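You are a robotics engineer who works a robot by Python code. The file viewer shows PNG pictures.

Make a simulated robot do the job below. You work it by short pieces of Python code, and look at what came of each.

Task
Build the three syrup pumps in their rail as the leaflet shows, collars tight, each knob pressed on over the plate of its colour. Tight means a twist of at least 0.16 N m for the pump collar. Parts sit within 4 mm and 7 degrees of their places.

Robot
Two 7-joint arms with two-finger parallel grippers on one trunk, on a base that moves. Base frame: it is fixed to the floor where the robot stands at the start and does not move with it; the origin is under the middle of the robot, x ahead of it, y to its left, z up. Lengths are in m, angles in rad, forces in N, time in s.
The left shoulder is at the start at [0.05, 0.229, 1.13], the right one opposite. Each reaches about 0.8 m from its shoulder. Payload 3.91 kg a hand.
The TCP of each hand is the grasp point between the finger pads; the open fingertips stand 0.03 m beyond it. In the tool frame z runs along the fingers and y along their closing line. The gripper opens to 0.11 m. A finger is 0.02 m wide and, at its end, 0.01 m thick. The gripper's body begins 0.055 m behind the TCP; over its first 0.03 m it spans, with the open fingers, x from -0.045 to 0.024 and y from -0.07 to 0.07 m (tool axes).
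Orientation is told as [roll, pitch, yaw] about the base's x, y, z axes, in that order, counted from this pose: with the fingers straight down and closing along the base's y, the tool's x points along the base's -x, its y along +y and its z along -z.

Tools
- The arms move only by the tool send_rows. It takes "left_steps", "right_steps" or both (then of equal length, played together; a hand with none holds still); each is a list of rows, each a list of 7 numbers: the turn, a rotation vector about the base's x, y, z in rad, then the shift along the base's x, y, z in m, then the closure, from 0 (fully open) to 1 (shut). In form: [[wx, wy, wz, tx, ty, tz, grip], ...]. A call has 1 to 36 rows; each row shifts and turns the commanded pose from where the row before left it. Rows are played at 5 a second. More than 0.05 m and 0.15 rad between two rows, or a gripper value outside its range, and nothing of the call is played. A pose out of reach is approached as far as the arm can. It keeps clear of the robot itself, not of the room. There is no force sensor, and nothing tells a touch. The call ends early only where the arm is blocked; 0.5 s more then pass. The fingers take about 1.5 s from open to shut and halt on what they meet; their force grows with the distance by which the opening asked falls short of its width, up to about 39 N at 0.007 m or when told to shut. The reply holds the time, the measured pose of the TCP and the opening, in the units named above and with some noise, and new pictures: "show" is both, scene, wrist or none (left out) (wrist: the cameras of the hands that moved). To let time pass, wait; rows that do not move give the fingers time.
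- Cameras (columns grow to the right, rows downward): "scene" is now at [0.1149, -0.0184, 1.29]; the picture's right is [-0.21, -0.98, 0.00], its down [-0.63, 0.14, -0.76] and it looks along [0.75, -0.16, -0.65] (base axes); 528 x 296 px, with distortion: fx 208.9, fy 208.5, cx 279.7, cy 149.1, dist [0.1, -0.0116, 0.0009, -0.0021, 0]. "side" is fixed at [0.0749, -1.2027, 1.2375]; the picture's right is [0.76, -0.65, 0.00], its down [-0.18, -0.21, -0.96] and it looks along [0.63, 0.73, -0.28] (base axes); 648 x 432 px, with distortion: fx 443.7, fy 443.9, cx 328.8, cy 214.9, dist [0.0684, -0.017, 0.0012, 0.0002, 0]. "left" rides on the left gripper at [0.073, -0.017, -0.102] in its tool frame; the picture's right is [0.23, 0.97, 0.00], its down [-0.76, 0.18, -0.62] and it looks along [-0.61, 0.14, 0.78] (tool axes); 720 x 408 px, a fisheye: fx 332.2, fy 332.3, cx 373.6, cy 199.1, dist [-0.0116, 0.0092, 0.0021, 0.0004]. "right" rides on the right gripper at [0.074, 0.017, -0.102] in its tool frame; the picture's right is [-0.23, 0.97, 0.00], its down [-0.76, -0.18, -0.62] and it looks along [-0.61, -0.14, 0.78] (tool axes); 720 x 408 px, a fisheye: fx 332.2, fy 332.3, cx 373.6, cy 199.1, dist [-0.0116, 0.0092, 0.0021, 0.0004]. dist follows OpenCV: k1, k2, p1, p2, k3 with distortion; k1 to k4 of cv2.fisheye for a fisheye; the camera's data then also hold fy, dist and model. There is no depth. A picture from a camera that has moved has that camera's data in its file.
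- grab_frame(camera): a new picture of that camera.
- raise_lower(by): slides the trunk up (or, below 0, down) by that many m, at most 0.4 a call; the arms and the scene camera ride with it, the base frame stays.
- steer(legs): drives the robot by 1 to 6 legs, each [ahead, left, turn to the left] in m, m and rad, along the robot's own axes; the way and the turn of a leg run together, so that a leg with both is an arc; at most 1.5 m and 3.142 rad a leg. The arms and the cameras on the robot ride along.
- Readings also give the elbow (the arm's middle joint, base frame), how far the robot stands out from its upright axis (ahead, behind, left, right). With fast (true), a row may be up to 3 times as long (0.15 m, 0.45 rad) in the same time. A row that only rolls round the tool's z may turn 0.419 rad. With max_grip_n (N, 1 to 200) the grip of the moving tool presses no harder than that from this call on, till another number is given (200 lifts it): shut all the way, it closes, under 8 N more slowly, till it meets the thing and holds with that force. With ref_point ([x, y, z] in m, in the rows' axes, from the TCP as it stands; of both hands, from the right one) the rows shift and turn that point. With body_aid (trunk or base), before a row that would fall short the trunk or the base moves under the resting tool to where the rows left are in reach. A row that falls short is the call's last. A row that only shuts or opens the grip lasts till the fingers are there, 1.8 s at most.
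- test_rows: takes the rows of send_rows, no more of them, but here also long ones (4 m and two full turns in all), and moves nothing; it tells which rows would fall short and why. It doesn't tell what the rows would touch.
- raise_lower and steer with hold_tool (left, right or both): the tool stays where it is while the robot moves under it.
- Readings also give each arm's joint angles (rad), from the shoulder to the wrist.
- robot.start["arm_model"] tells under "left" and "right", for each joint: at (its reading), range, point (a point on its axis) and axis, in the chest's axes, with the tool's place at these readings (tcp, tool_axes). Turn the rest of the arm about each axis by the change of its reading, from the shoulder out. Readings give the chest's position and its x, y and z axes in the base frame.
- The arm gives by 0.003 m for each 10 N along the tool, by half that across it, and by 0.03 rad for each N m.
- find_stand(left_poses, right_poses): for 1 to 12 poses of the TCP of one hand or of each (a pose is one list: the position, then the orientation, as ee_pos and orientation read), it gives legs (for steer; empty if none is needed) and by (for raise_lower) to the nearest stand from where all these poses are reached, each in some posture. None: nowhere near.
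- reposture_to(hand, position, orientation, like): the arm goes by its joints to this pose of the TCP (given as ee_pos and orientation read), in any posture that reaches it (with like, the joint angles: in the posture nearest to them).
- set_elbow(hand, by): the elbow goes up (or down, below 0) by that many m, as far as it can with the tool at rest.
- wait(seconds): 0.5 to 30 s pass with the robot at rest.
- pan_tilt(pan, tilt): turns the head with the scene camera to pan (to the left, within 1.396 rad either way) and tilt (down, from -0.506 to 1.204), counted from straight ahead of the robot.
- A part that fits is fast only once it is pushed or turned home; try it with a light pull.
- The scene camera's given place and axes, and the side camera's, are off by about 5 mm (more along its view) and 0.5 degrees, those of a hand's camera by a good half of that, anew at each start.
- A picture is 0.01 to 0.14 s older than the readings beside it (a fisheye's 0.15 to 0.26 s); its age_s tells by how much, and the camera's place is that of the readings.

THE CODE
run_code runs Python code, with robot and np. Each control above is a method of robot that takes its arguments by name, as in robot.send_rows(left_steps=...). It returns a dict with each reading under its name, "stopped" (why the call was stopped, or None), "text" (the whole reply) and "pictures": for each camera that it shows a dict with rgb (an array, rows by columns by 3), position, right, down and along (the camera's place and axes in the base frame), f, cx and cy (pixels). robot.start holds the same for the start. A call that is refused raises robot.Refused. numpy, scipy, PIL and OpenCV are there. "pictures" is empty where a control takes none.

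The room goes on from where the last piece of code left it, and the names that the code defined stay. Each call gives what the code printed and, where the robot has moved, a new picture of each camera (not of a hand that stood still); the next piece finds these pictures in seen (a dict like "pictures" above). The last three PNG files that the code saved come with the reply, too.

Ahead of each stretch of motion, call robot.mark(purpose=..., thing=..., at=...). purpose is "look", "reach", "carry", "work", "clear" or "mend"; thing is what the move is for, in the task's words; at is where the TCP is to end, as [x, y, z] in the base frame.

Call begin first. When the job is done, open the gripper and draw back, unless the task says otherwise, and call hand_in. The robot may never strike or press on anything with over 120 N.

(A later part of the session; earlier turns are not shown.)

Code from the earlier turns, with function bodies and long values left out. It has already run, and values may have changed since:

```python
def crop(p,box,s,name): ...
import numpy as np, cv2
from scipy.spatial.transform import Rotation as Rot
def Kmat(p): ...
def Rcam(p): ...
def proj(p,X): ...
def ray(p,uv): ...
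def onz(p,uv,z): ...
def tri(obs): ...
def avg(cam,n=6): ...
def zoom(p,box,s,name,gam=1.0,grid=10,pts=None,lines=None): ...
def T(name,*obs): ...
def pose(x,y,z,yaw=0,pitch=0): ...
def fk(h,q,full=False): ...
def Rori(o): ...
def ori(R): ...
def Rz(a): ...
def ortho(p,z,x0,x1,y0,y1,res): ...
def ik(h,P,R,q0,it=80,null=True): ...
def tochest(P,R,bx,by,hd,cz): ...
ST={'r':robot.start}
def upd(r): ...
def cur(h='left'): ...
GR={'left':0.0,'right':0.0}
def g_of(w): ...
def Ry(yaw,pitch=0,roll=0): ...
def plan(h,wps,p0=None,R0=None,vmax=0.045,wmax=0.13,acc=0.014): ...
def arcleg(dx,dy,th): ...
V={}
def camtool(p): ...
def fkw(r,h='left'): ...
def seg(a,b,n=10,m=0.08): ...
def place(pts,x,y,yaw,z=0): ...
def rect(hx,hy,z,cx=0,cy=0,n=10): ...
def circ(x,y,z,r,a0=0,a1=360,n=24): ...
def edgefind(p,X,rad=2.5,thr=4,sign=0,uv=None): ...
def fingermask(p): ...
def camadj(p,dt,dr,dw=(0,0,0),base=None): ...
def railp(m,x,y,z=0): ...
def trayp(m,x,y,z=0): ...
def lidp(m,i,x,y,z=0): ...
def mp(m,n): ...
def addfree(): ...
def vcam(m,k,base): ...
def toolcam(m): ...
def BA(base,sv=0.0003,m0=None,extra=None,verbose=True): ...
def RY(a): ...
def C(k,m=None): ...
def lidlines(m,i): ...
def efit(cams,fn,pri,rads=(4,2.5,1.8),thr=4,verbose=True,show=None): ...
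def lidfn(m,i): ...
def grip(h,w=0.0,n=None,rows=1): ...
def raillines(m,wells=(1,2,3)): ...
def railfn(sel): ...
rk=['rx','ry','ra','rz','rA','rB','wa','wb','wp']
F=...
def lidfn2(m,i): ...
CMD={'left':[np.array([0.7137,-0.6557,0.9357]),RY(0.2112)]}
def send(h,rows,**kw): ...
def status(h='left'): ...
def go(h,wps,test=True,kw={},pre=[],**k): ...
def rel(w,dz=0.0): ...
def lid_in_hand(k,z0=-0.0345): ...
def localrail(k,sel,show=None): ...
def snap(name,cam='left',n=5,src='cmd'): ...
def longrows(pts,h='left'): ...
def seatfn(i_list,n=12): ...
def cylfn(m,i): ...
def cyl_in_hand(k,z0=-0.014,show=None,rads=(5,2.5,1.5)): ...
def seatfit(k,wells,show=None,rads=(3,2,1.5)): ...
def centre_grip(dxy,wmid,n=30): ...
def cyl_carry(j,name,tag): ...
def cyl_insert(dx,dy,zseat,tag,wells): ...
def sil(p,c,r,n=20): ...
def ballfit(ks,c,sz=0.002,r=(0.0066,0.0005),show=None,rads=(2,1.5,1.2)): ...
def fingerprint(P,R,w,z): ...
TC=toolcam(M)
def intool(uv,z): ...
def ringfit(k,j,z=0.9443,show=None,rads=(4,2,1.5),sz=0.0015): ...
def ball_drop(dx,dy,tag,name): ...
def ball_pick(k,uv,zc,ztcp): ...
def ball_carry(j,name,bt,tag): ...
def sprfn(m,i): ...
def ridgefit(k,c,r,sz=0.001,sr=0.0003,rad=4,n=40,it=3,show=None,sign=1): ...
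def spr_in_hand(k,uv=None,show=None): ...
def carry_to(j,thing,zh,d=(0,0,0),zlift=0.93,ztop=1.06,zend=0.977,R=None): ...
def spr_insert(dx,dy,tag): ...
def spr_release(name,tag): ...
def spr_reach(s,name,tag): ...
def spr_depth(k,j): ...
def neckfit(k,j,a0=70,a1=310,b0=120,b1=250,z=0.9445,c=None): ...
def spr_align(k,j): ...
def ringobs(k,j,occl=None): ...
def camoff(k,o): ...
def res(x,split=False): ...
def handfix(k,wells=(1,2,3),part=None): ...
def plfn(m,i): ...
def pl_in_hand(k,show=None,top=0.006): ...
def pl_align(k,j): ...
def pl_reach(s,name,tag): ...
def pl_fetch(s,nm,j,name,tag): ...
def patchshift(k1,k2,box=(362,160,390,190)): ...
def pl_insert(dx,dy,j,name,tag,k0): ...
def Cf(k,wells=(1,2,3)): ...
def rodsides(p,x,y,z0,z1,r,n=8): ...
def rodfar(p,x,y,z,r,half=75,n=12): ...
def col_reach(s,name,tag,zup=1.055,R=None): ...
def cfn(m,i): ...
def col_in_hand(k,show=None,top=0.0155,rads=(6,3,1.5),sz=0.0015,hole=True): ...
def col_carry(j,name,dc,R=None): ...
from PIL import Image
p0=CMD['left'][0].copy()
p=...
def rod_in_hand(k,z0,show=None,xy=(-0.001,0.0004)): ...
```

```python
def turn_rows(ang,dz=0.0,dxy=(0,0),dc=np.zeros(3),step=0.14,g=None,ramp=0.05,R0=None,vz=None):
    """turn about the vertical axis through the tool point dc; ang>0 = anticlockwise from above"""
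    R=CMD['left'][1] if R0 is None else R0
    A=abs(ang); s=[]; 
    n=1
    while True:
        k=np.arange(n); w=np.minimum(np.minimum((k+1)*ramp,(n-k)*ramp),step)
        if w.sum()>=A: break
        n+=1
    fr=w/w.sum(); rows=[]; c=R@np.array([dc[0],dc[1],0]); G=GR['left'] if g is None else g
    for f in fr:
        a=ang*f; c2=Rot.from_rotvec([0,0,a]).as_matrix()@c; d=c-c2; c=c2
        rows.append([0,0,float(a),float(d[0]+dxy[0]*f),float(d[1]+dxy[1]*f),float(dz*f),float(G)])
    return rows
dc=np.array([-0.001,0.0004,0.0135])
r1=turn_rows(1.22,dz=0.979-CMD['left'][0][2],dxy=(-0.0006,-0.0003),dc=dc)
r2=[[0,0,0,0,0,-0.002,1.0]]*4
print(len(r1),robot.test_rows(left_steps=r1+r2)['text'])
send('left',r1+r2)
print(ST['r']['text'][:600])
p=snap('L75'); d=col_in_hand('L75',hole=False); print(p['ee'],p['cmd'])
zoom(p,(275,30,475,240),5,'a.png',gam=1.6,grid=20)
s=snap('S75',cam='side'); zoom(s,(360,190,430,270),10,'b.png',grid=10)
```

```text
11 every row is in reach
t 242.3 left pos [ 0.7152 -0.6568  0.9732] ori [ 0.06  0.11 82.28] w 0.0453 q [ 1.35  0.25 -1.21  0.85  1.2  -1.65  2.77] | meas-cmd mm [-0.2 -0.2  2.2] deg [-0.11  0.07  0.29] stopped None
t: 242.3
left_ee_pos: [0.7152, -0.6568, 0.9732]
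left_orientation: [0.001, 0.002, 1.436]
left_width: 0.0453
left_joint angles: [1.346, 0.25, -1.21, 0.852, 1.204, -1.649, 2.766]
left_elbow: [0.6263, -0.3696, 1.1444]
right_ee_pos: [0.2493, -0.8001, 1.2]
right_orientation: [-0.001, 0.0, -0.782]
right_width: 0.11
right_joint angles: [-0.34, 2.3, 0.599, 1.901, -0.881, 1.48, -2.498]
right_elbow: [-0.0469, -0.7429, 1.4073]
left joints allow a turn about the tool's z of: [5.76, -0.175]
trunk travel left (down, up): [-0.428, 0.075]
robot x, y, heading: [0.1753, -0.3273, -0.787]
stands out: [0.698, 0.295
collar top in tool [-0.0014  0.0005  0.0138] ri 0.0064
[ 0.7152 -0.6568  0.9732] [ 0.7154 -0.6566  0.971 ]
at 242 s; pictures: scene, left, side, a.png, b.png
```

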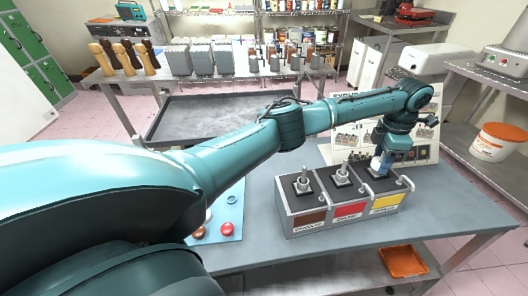

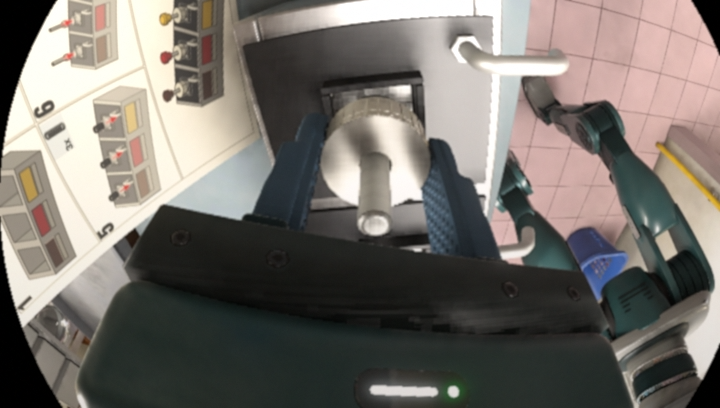

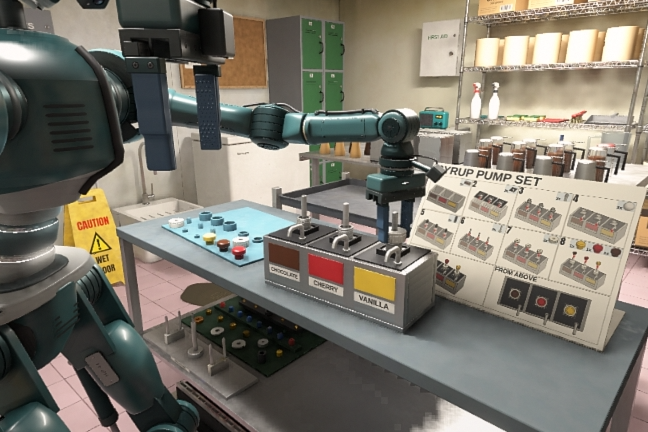

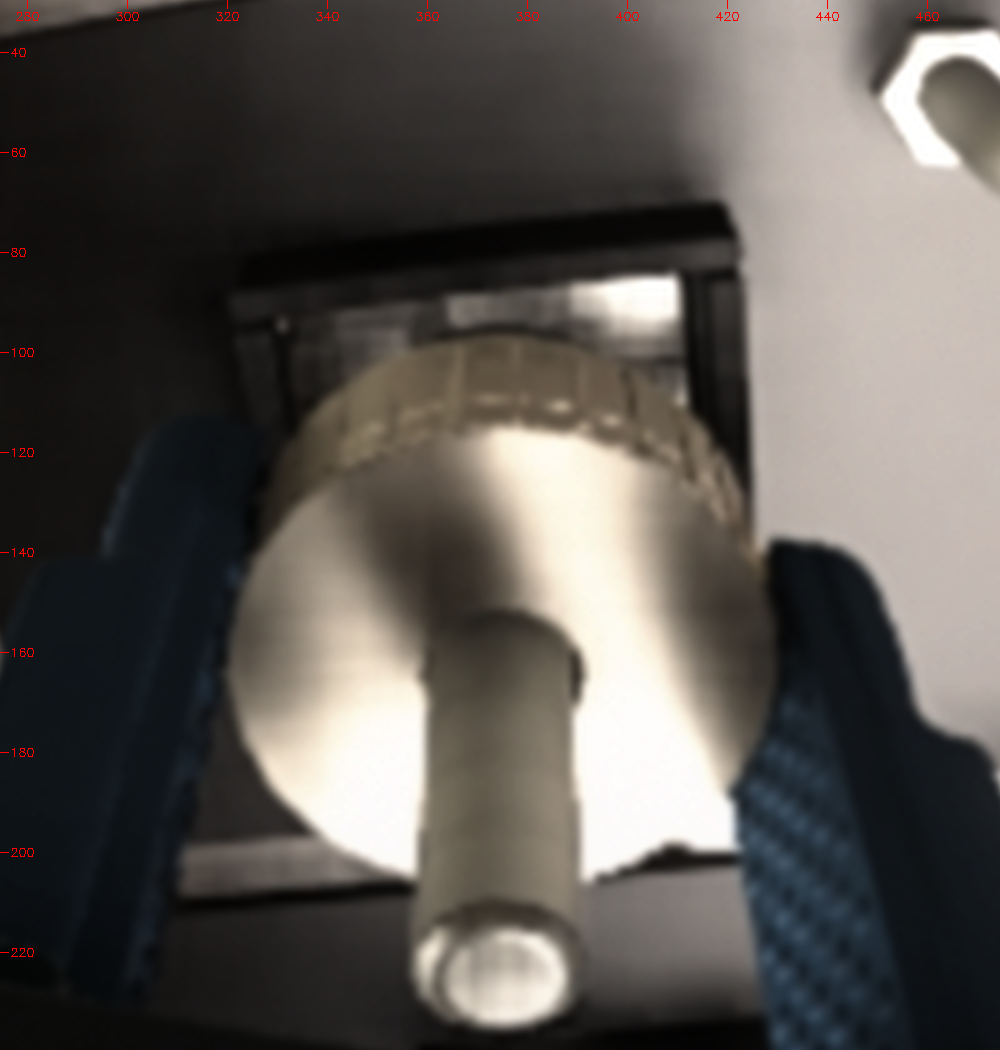

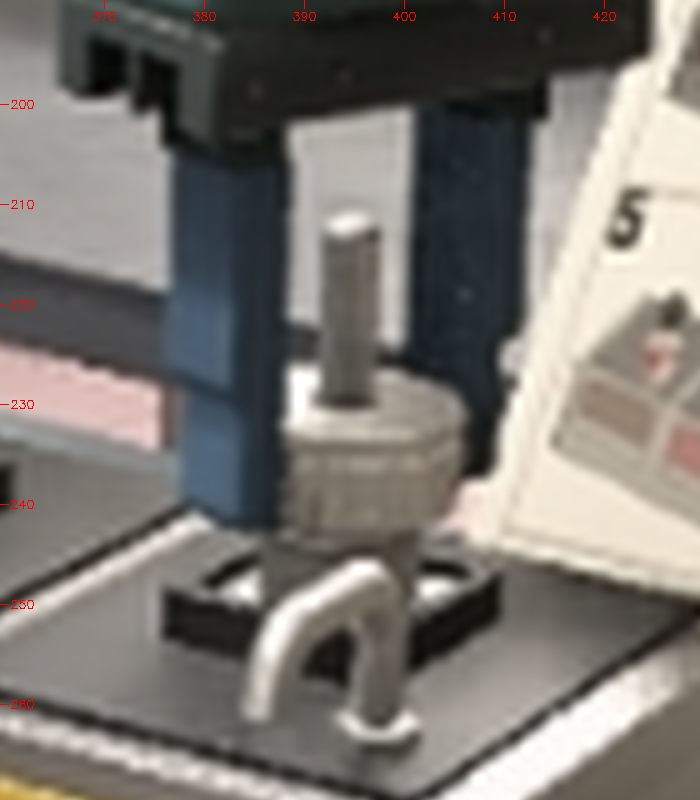

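```python
def TQ(k):
    q=dict(V[k]); q.update({a:TC[a] for a in('position','right','down','along')}); return q
def rodtop(k,z0,show=None,xy=(-0.001,0.0004),sxy=0.0004,rads=(5,2.5,1.5)):
    q=TQ(k)
    def fn(m,i):
        return [circ(m['x'],m['y'],m['z'],0.0047,n=24)]+rodsides(q,m['x'],m['y'],m['z']+0.003,m['z']+0.02,0.006)
    g=efit([q],fn,dict(x=(xy[0],sxy),y=(xy[1],0.001),z=(z0,0.003)),rads=rads,thr=6,verbose=False)
    uv=proj(q,np.array([[g['x'],g['y'],g['z']]]))[0]
    print(k,'rod top in tool',np.round([g['x'],g['y'],g['z']],4),'px',np.round(uv,2),'-> TCP z %.4f'%(0.9955+g['z']))
    if show: zoom(q,(305,90,445,270),5,show,gam=1.3,grid=20,lines=[proj(q,c) for c in fn(g,0)])
    return g
g=rodtop('L75',-0.0225,show='b.png')
send('left',[[0,0,0,0,0,-0.0015,1.0]]*2)
p=snap('L76'); d=col_in_hand('L76',hole=False); g=rodtop('L76',-0.024,show='a.png')
```

```text
L75 rod top in tool [-0.0014  0.0001 -0.0229] px [374.54 225.7 ] -> TCP z 0.9726
t 242.9 left pos [ 0.7151 -0.6568  0.9732] ori [-0.06  0.11 82.22] w 0.0453 q [ 1.35  0.25 -1.21  0.85  1.2  -1.65  2.76] | meas-cmd mm [-0.3 -0.2  5.2] deg [-0.12 -0.04  0.23] stopped None
collar top in tool [-0.0014  0.0005  0.0137] ri 0.0064
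L76 rod top in tool [-0.0015  0.0003 -0.0233] px [375.06 226.99] -> TCP z 0.9722
at 243 s; pictures: scene, side, b.png, a.png
```

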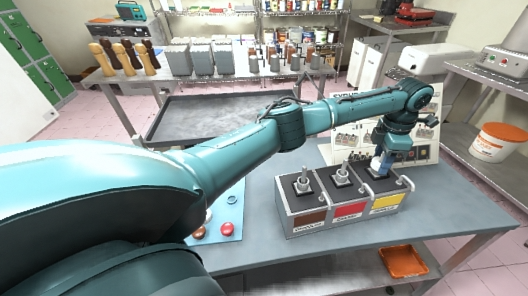

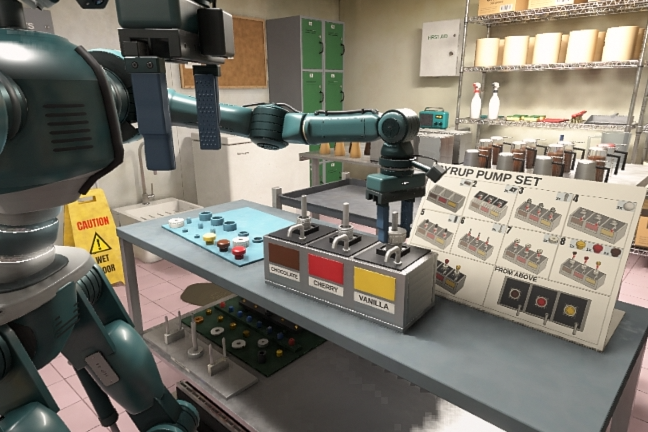

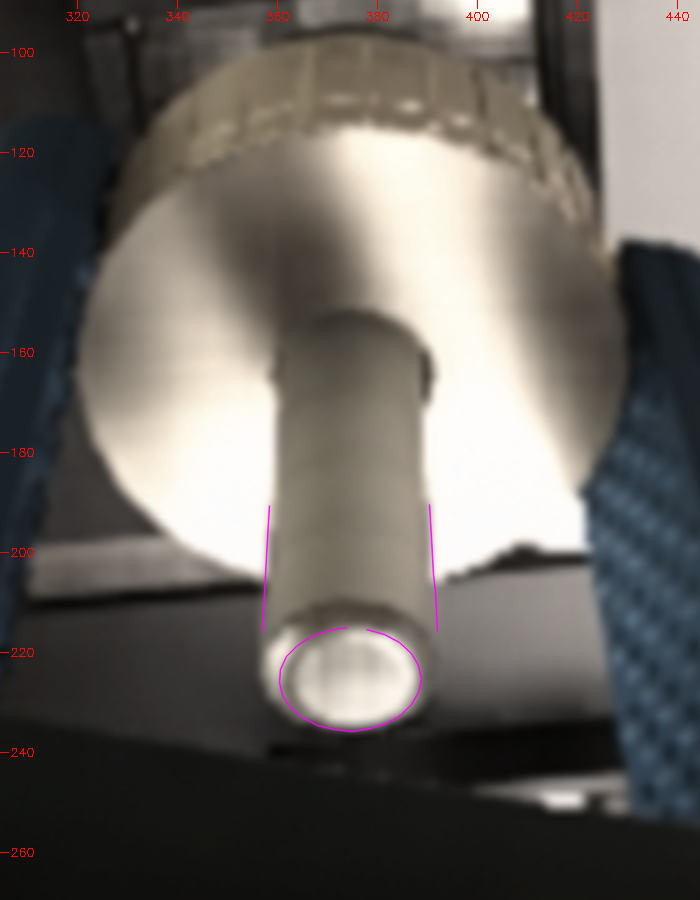

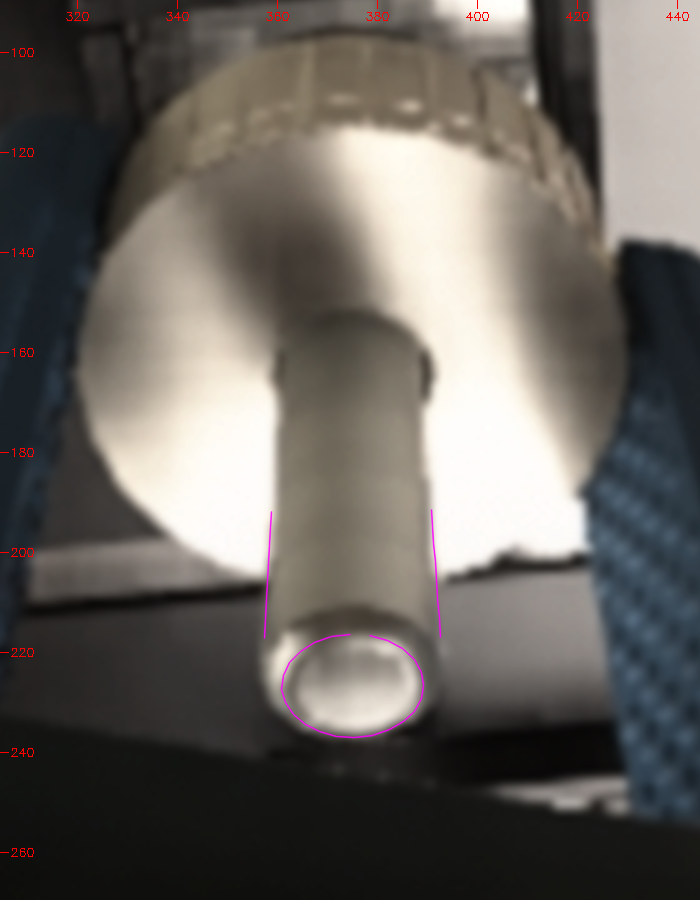

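```python
robot.mark(purpose='work',thing='pump collar on the vanilla cylinder: screw it tight',at=[0.7150,-0.6550,0.965])
dc=np.array([-0.0011,0.0004,0.0135])
def screw(ang,dz,dc,n=None,step=0.28,dxy=(0,0),pre=[],post=[]):
    kw={} if n is None else dict(max_grip_n=n)
    rows=pre+turn_rows(ang,dz=dz,dxy=dxy,dc=dc,step=step,ramp=0.09)+post
    t=robot.test_rows(left_steps=rows[:36])['text']
    if 'every row is in reach' not in t: print(t); raise RuntimeError('reach')
    try: return send('left',rows,**kw)
    except robot.Refused as e:
        print('refused:',e); rows=pre+turn_rows(ang,dz=dz,dxy=dxy,dc=dc,step=0.145,ramp=0.07)+post; return send('left',rows,**kw)
screw(-2.8,0.0005,dc,n=10)
p=snap('L77'); d=col_in_hand('L77',hole=False); g=rodtop('L77',-0.024,show='a.png')
```

```text
t 245.9 left pos [ 0.7132 -0.6557  0.9714] ori [  0.11  -0.4  -78.38] w 0.0455 q [ 1.39  0.28 -1.34  0.87  1.32 -1.58 -0.01] | meas-cmd mm [-1.4 -1.2  2.9] deg [-0.37 -0.19  0.06] stopped None
collar top in tool [-0.0011  0.0004  0.0138] ri 0.0064
L77 rod top in tool [-0.0013  0.0005 -0.025 ] px [375.85 230.22] -> TCP z 0.9705
at 246 s; pictures: scene, left, side, a.png
```

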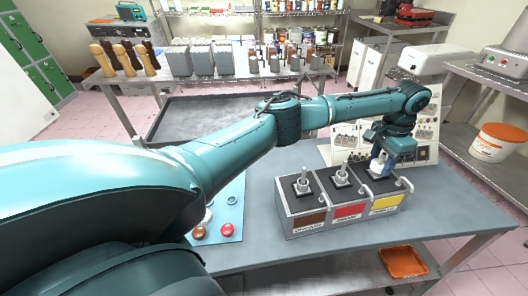

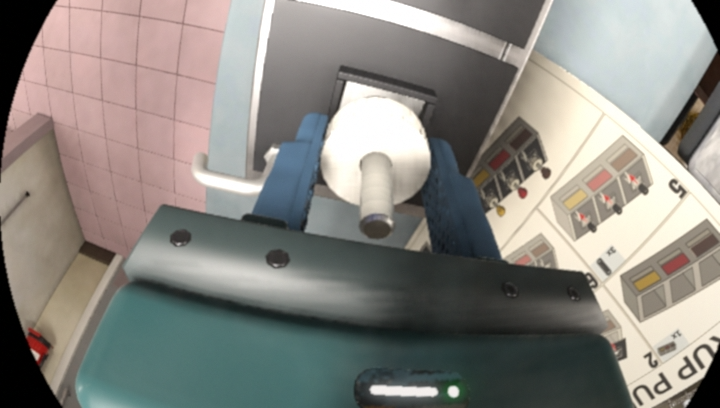

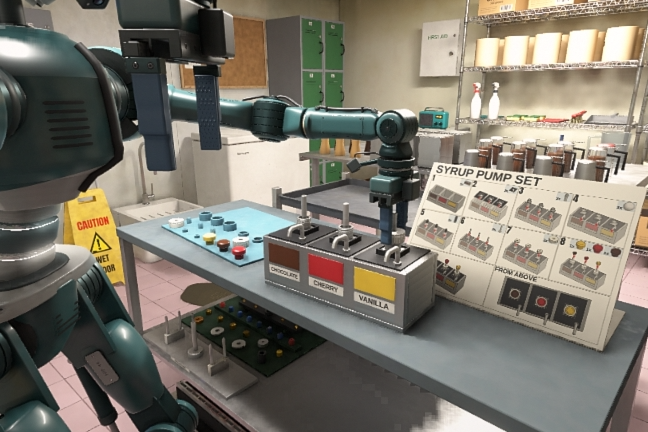

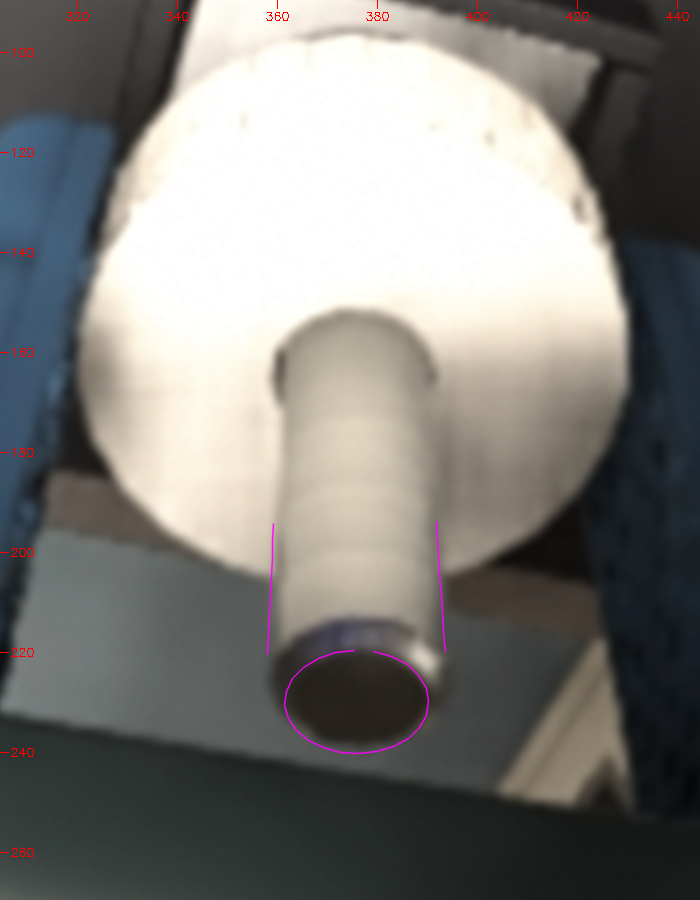

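```python
screw(-2.83,-0.0012,dc)
print([l for l in ST['r']['text'].split('\n') if 'allow' in l])
p=snap('L78'); d=col_in_hand('L78',hole=False); g=rodtop('L78',-0.0265,show='a.png')
s=snap('S78',cam='side'); zoom(s,(360,190,430,270),10,'b.png',grid=10)
```

```text
t 248.8 left pos [ 0.7141 -0.655   0.9695] ori [ -0.11  -0.23 119.4 ] w 0.0455 q [ 1.44  0.27 -1.46  0.84  1.43 -1.54 -2.85] | meas-cmd mm [-2.   1.2  2.2] deg [ 0.26  0.01 -0.01] stopped None
["left joints allow a turn about the tool's z of: [0.175, -5.934]"]
collar top in tool [-0.0014  0.0004  0.0138] ri 0.0064
L78 rod top in tool [-0.0014  0.0002 -0.0267] px [375.03 233.86] -> TCP z 0.9688
at 249 s; pictures: scene, left, side, a.png, b.png
```

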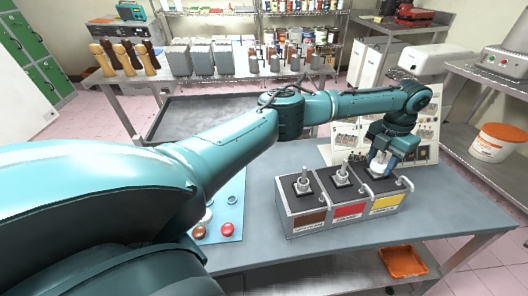

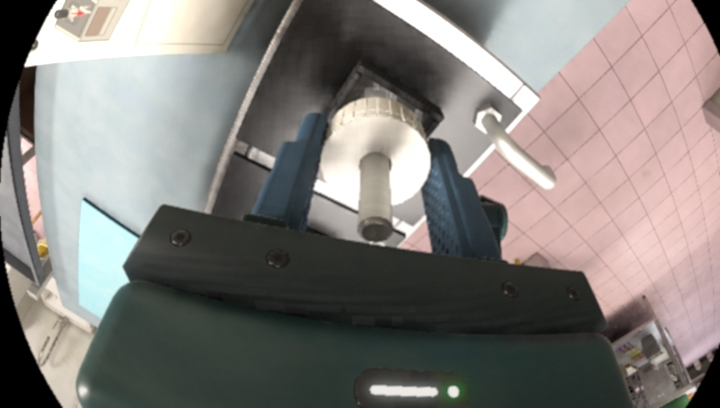

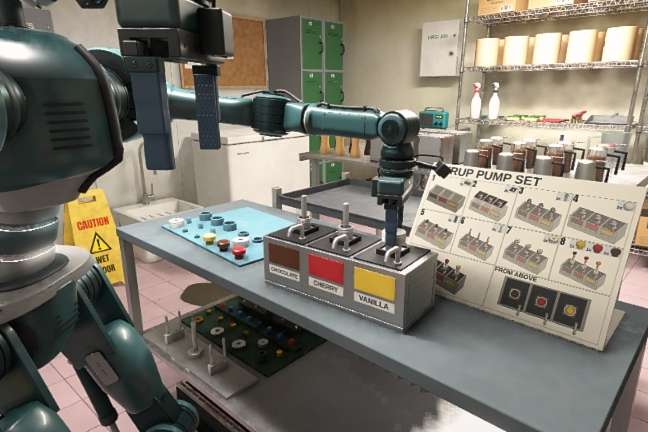

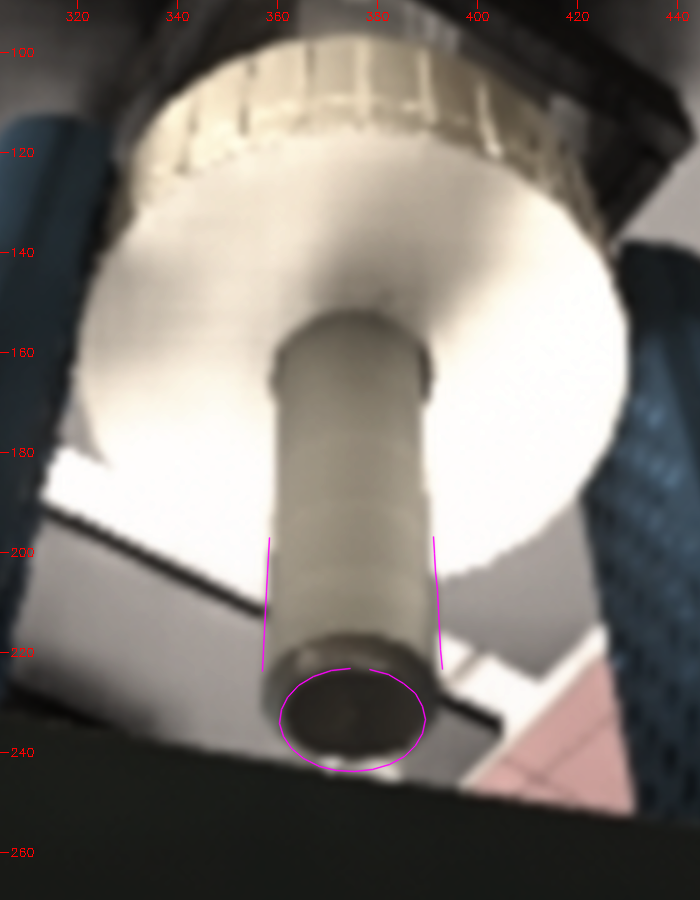

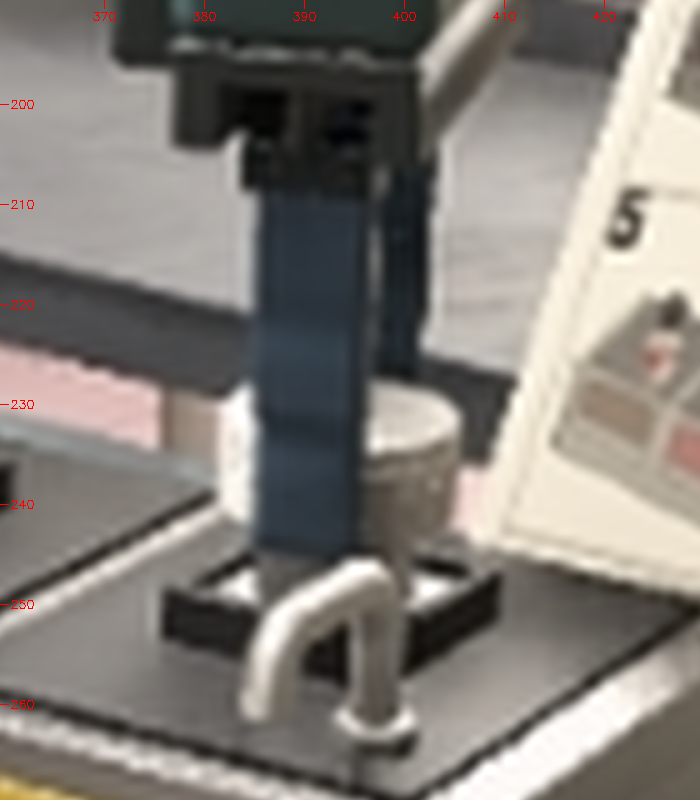

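```python
def rewind(ang,tgt,n=10,w=0.055,close=True):
    p0=CMD['left'][0]; g=g_of(w)
    rows=[[0,0,0,0,0,0,g]]+turn_rows(ang,dz=tgt[2]-p0[2],dxy=(tgt[0]-p0[0],tgt[1]-p0[1]),step=0.41,ramp=0.14,g=g)+([[0,0,0,0,0,0,1.0]] if close else [])
    t=robot.test_rows(left_steps=rows[:36])['text']
    if 'every row is in reach' not in t: print(t); raise RuntimeError('reach')
    return send('left',rows,max_grip_n=n)
rewind(5.62,[0.7150,-0.6553,0.9705])
p=snap('L79'); d=col_in_hand('L79',hole=False,top=0.0165); g=rodtop('L79',-0.024,xy=d[:2],show='b.png')
dc=d.copy()
screw(-2.8,-0.0022,dc)
p=snap('L80'); d=col_in_hand('L80',hole=False,top=0.0165); g=rodtop('L80',-0.0255,xy=d[:2],show='a.png')
```

```text
t 253.9 left pos [ 0.7141 -0.6543  0.9721] ori [ 0.06 -0.23 81.65] w 0.0452 q [ 1.33  0.25 -1.2   0.86  1.19 -1.65  2.76] | meas-cmd mm [-0.9  1.   1.6] deg [0.24 0.02 0.23] stopped None
collar top in tool [-0.0013  0.0005  0.0156] ri 0.0064
L79 rod top in tool [-0.0016  0.0005 -0.0236] px [375.58 227.96] -> TCP z 0.9719
t 256.9 left pos [ 0.7111 -0.6551  0.9712] ori [  0.06  -0.34 -79.24] w 0.0452 q [ 1.39  0.28 -1.35  0.88  1.33 -1.58 -0.02] | meas-cmd mm [-2.8 -2.3  2.9] deg [-0.33 -0.12 -0.23] stopped None
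collar top in tool [-0.0016  0.0005  0.0159] ri 0.0064
L80 rod top in tool [-0.0018  0.0013 -0.0242] px [377.81 230.03] -> TCP z 0.9713
at 257 s; pictures: scene, left, side, b.png, a.png
```

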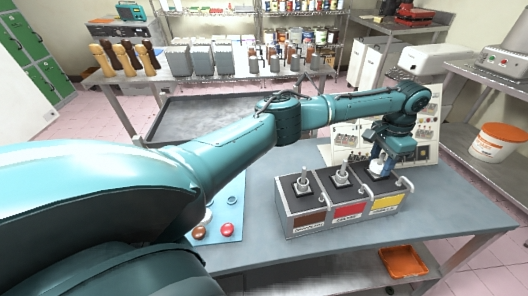

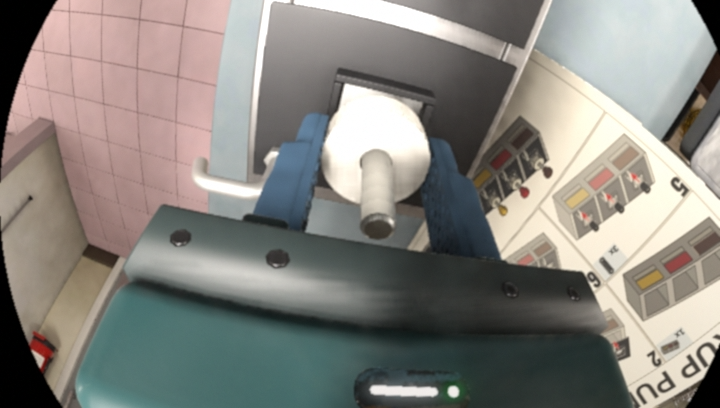

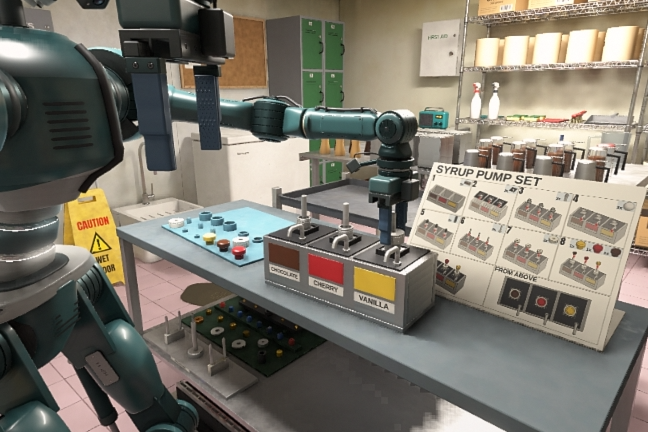

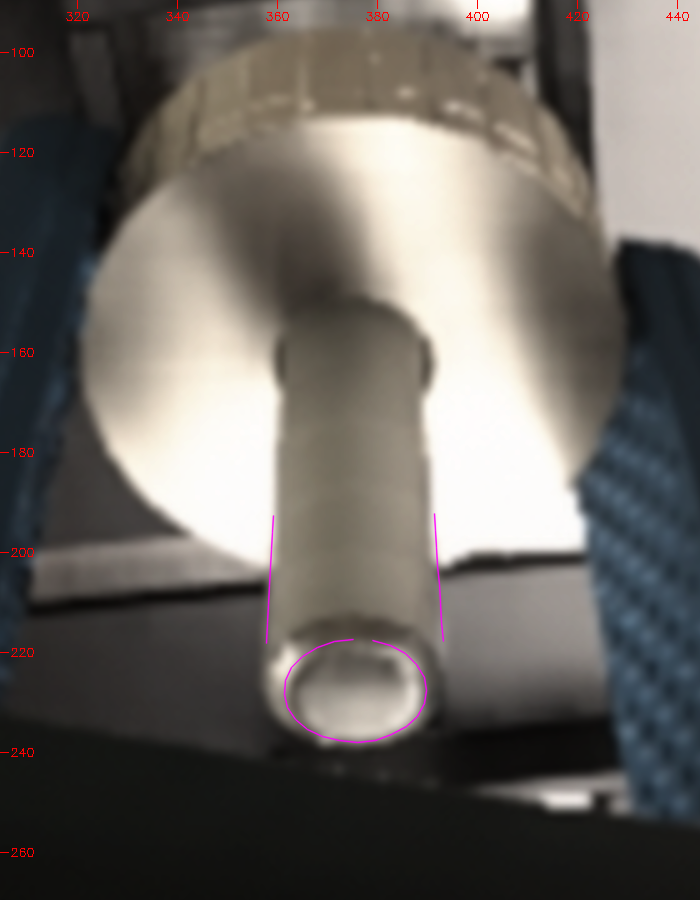

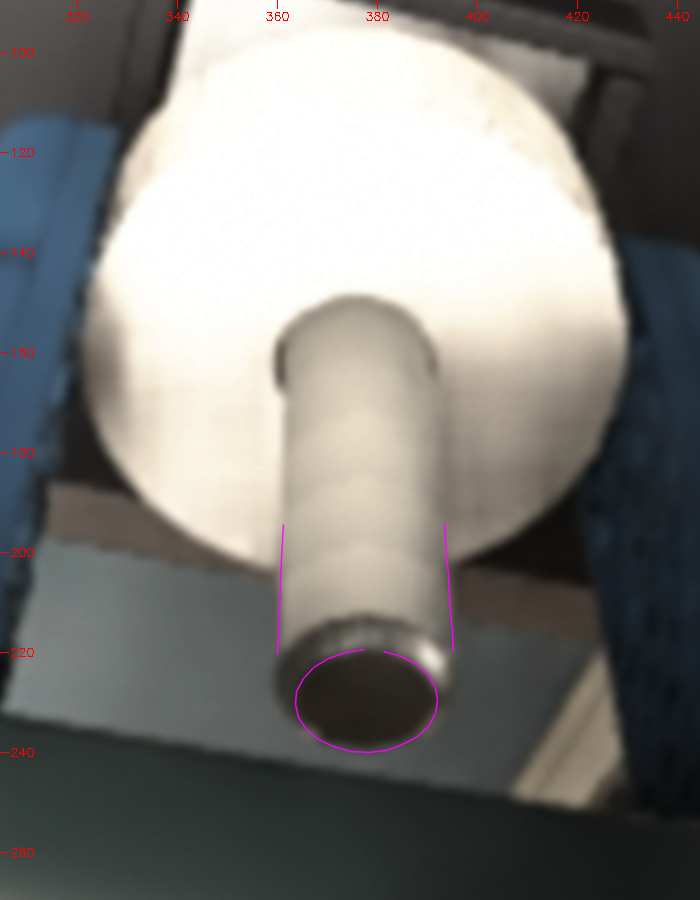

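```python
s=snap('S80',cam='side',n=10)
ims=[zoom(V[k],(365,200,425,265),8,None,grid=10) for k in ['S75','S78','S80']]
Image.fromarray(np.hstack(ims)).save('a.png')
ims=[zoom(V[k],(250,0,520,260),2.7,None,grid=20,gam=1.5) for k in ['L77','L80']]
Image.fromarray(np.hstack(ims)).save('b.png')
ims=[zoom(V[k],(250,0,520,260),2.7,None,grid=20,gam=0.7) for k in ['L76','L79']]
Image.fromarray(np.hstack(ims)).save('c.png')
for k in ['L75','L76','L77','L78','L79','L80']:
    p=V[k]; print(k,'cmd',p['cmd'],'ee',p['ee'])
print(ST['r']['text'][:300])
```

```text
L75 cmd [ 0.7154 -0.6566  0.971 ] ee [ 0.7152 -0.6568  0.9732]
L76 cmd [ 0.7154 -0.6566  0.968 ] ee [ 0.7151 -0.6568  0.9732]
L77 cmd [ 0.7146 -0.6545  0.9685] ee [ 0.7132 -0.6557  0.9714]
L78 cmd [ 0.7161 -0.6562  0.9673] ee [ 0.7141 -0.655   0.9695]
L79 cmd [ 0.715  -0.6553  0.9705] ee [ 0.7141 -0.6543  0.9721]
L80 cmd [ 0.7139 -0.6528  0.9683] ee [ 0.7111 -0.6551  0.9712]
t: 256.9
left_ee_pos: [0.7111, -0.6551, 0.9712]
left_orientation: [0.001, -0.006, -1.383]
left_width: 0.0452
left_joint angles: [1.389, 0.278, -1.351, 0.876, 1.332, -1.581, -0.023]
left_elbow: [0.6312, -0.3631, 1.1599]
right_ee_pos: [0.2483, -0.8012, 1.2001]
right_orientation: [-0.001, 0.0, -0.782]
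at 257 s; pictures: a.png, b.png, c.png
```

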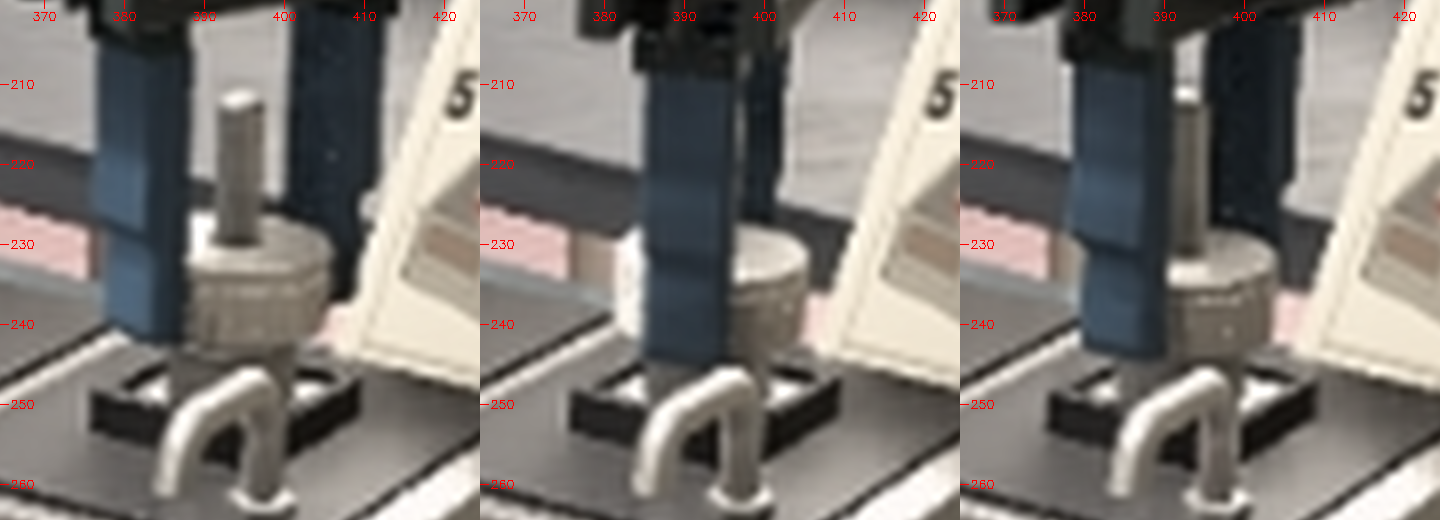

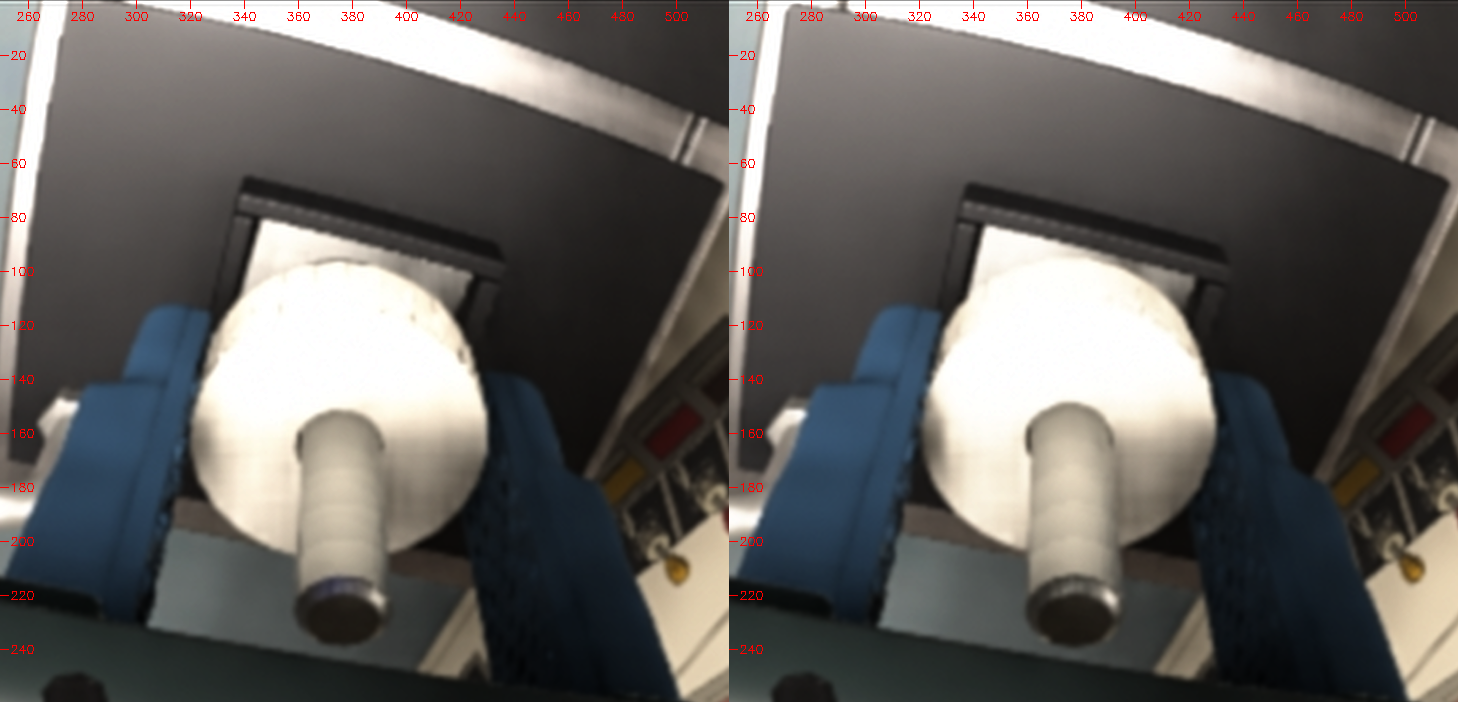

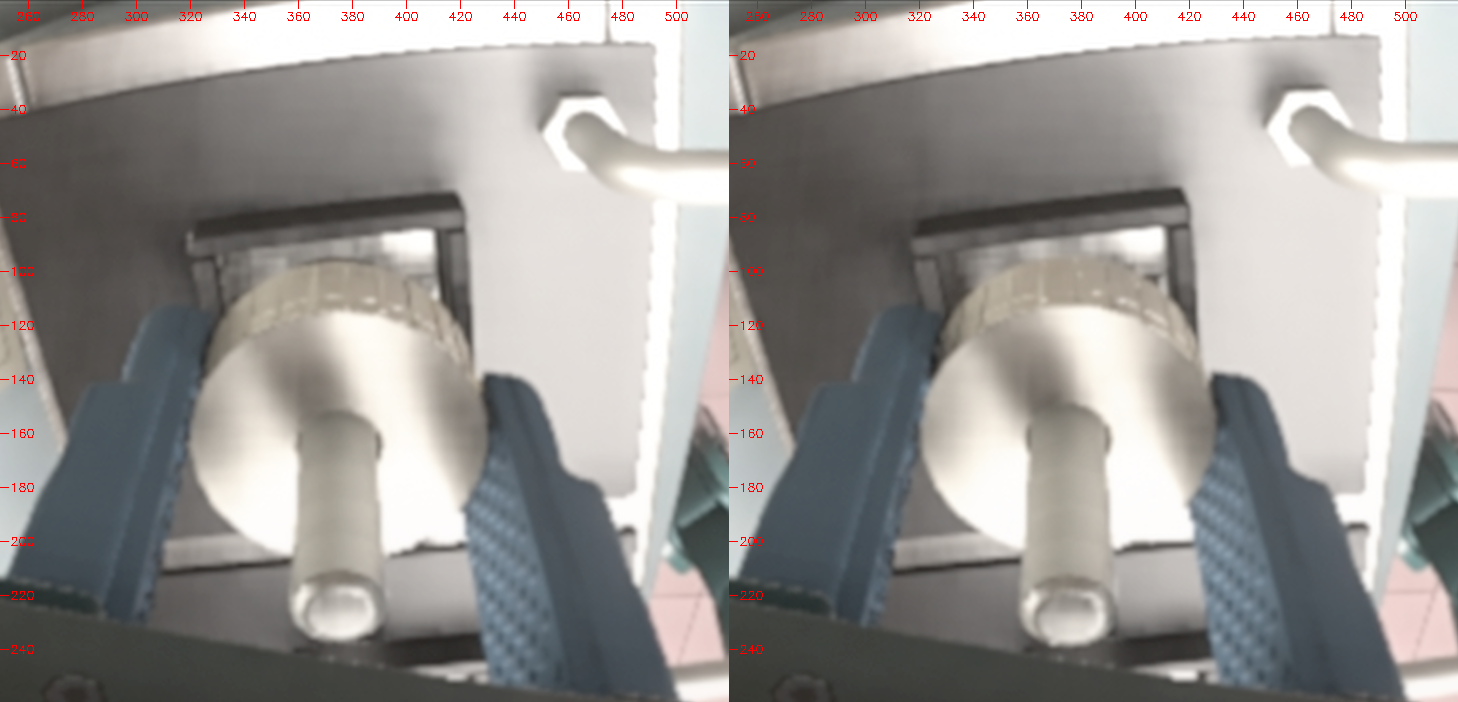

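```python
dc=np.array([-0.0005,0.0004,0.016])
screw(-2.8,-0.0011,dc,dxy=(0.0011,-0.0016))
p=snap('L81'); d=col_in_hand('L81',hole=False,top=0.0165); g=rodtop('L81',-0.0255,xy=d[:2],show='a.png')
s=snap('S81',cam='side',n=10)
ims=[zoom(V[k],(365,200,425,265),8,None,grid=10) for k in ['S78','S80','S81']]
Image.fromarray(np.hstack(ims)).save('b.png')
```

```text
t 259.8 left pos [ 0.7155 -0.6523  0.9697] ori [  0.     0.11 120.49] w 0.0451 q [ 1.43  0.28 -1.46  0.86  1.42 -1.54 -2.82] | meas-cmd mm [-0.6  2.7  2.5] deg [-0.1  -0.06 -0.07] stopped None
collar top in tool [-0.0014  0.0006  0.0153] ri 0.0064
L81 rod top in tool [-0.0016  0.0003 -0.024 ] px [375.02 228.62] -> TCP z 0.9715
at 260 s; pictures: scene, left, side, a.png, b.png
```

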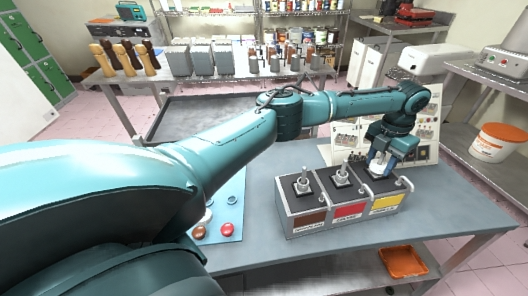

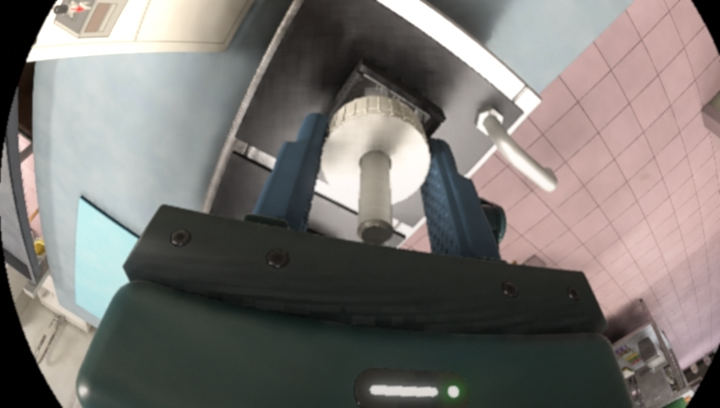

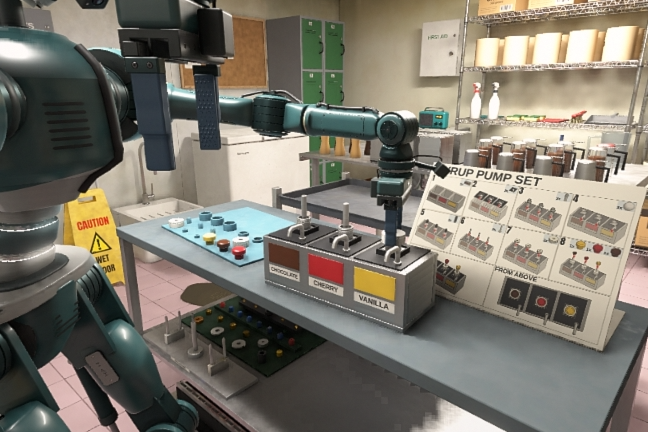

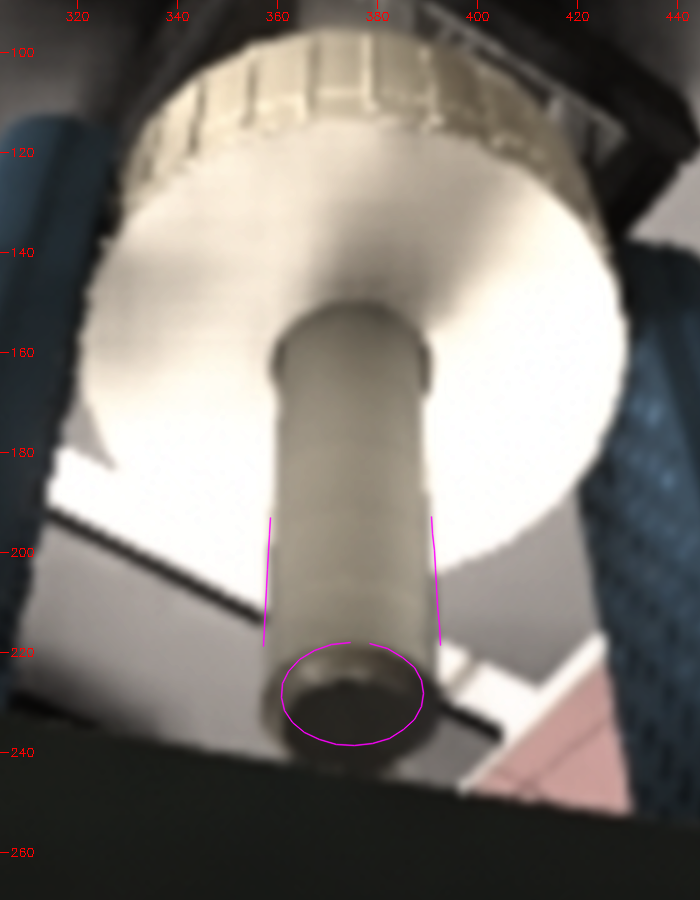

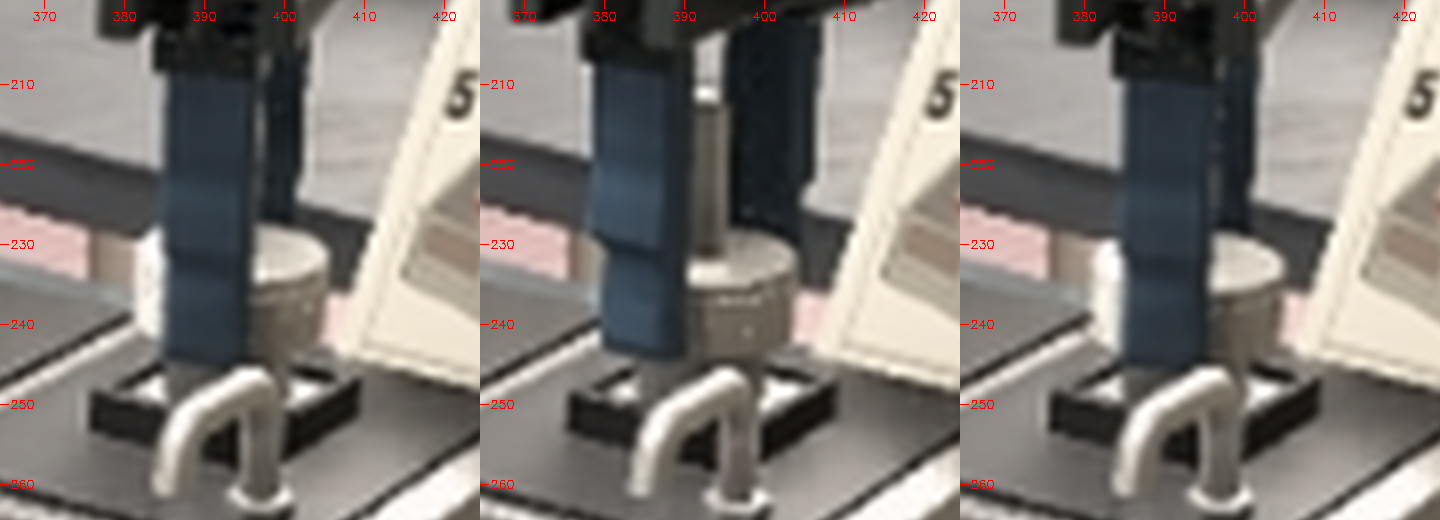

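```python
rewind(5.6,[0.7153,-0.6555,0.9685])
p=snap('L82'); d=col_in_hand('L82',hole=False,top=0.0165)
dc=np.array([-0.0004,0.0003,0.016])
screw(-2.5,-0.0015,dc)
p=snap('L83'); d=col_in_hand('L83',hole=False,top=0.0165)
ims=[zoom(V[k],(305,80,445,260),5,None,grid=20,gam=g_) for k,g_ in [('L82',1.0),('L83',2.5)]]
Image.fromarray(np.hstack(ims)).save('a.png')
s=snap('S83',cam='side',n=10)
ims=[zoom(V[k],(365,200,425,265),8,None,grid=10) for k in ['S80','S81','S83']]
Image.fromarray(np.hstack(ims)).save('b.png')
```

```text
t 264.9 left pos [ 0.7136 -0.6526  0.9681] ori [ 0.06 -0.06 81.53] w 0.0435 q [ 1.34  0.26 -1.23  0.87  1.22 -1.64  2.76] | meas-cmd mm [-1.7  2.9 -0.4] deg [0.07 0.05 0.11] stopped None
collar top in tool [-0.0013  0.0005  0.0156] ri 0.0064
t 267.7 left pos [ 0.7131 -0.6548  0.9677] ori [ -0.11  -0.4  -62.11] w 0.0435 q [ 1.39  0.28 -1.36  0.88  1.34 -1.57  0.28] | meas-cmd mm [-1.5  0.   0.7] deg [-0.41 -0.09 -0.29] stopped None
collar top in tool [-0.0014  0.0006  0.0159] ri 0.0064
at 268 s; pictures: scene, left, side, a.png, b.png
```

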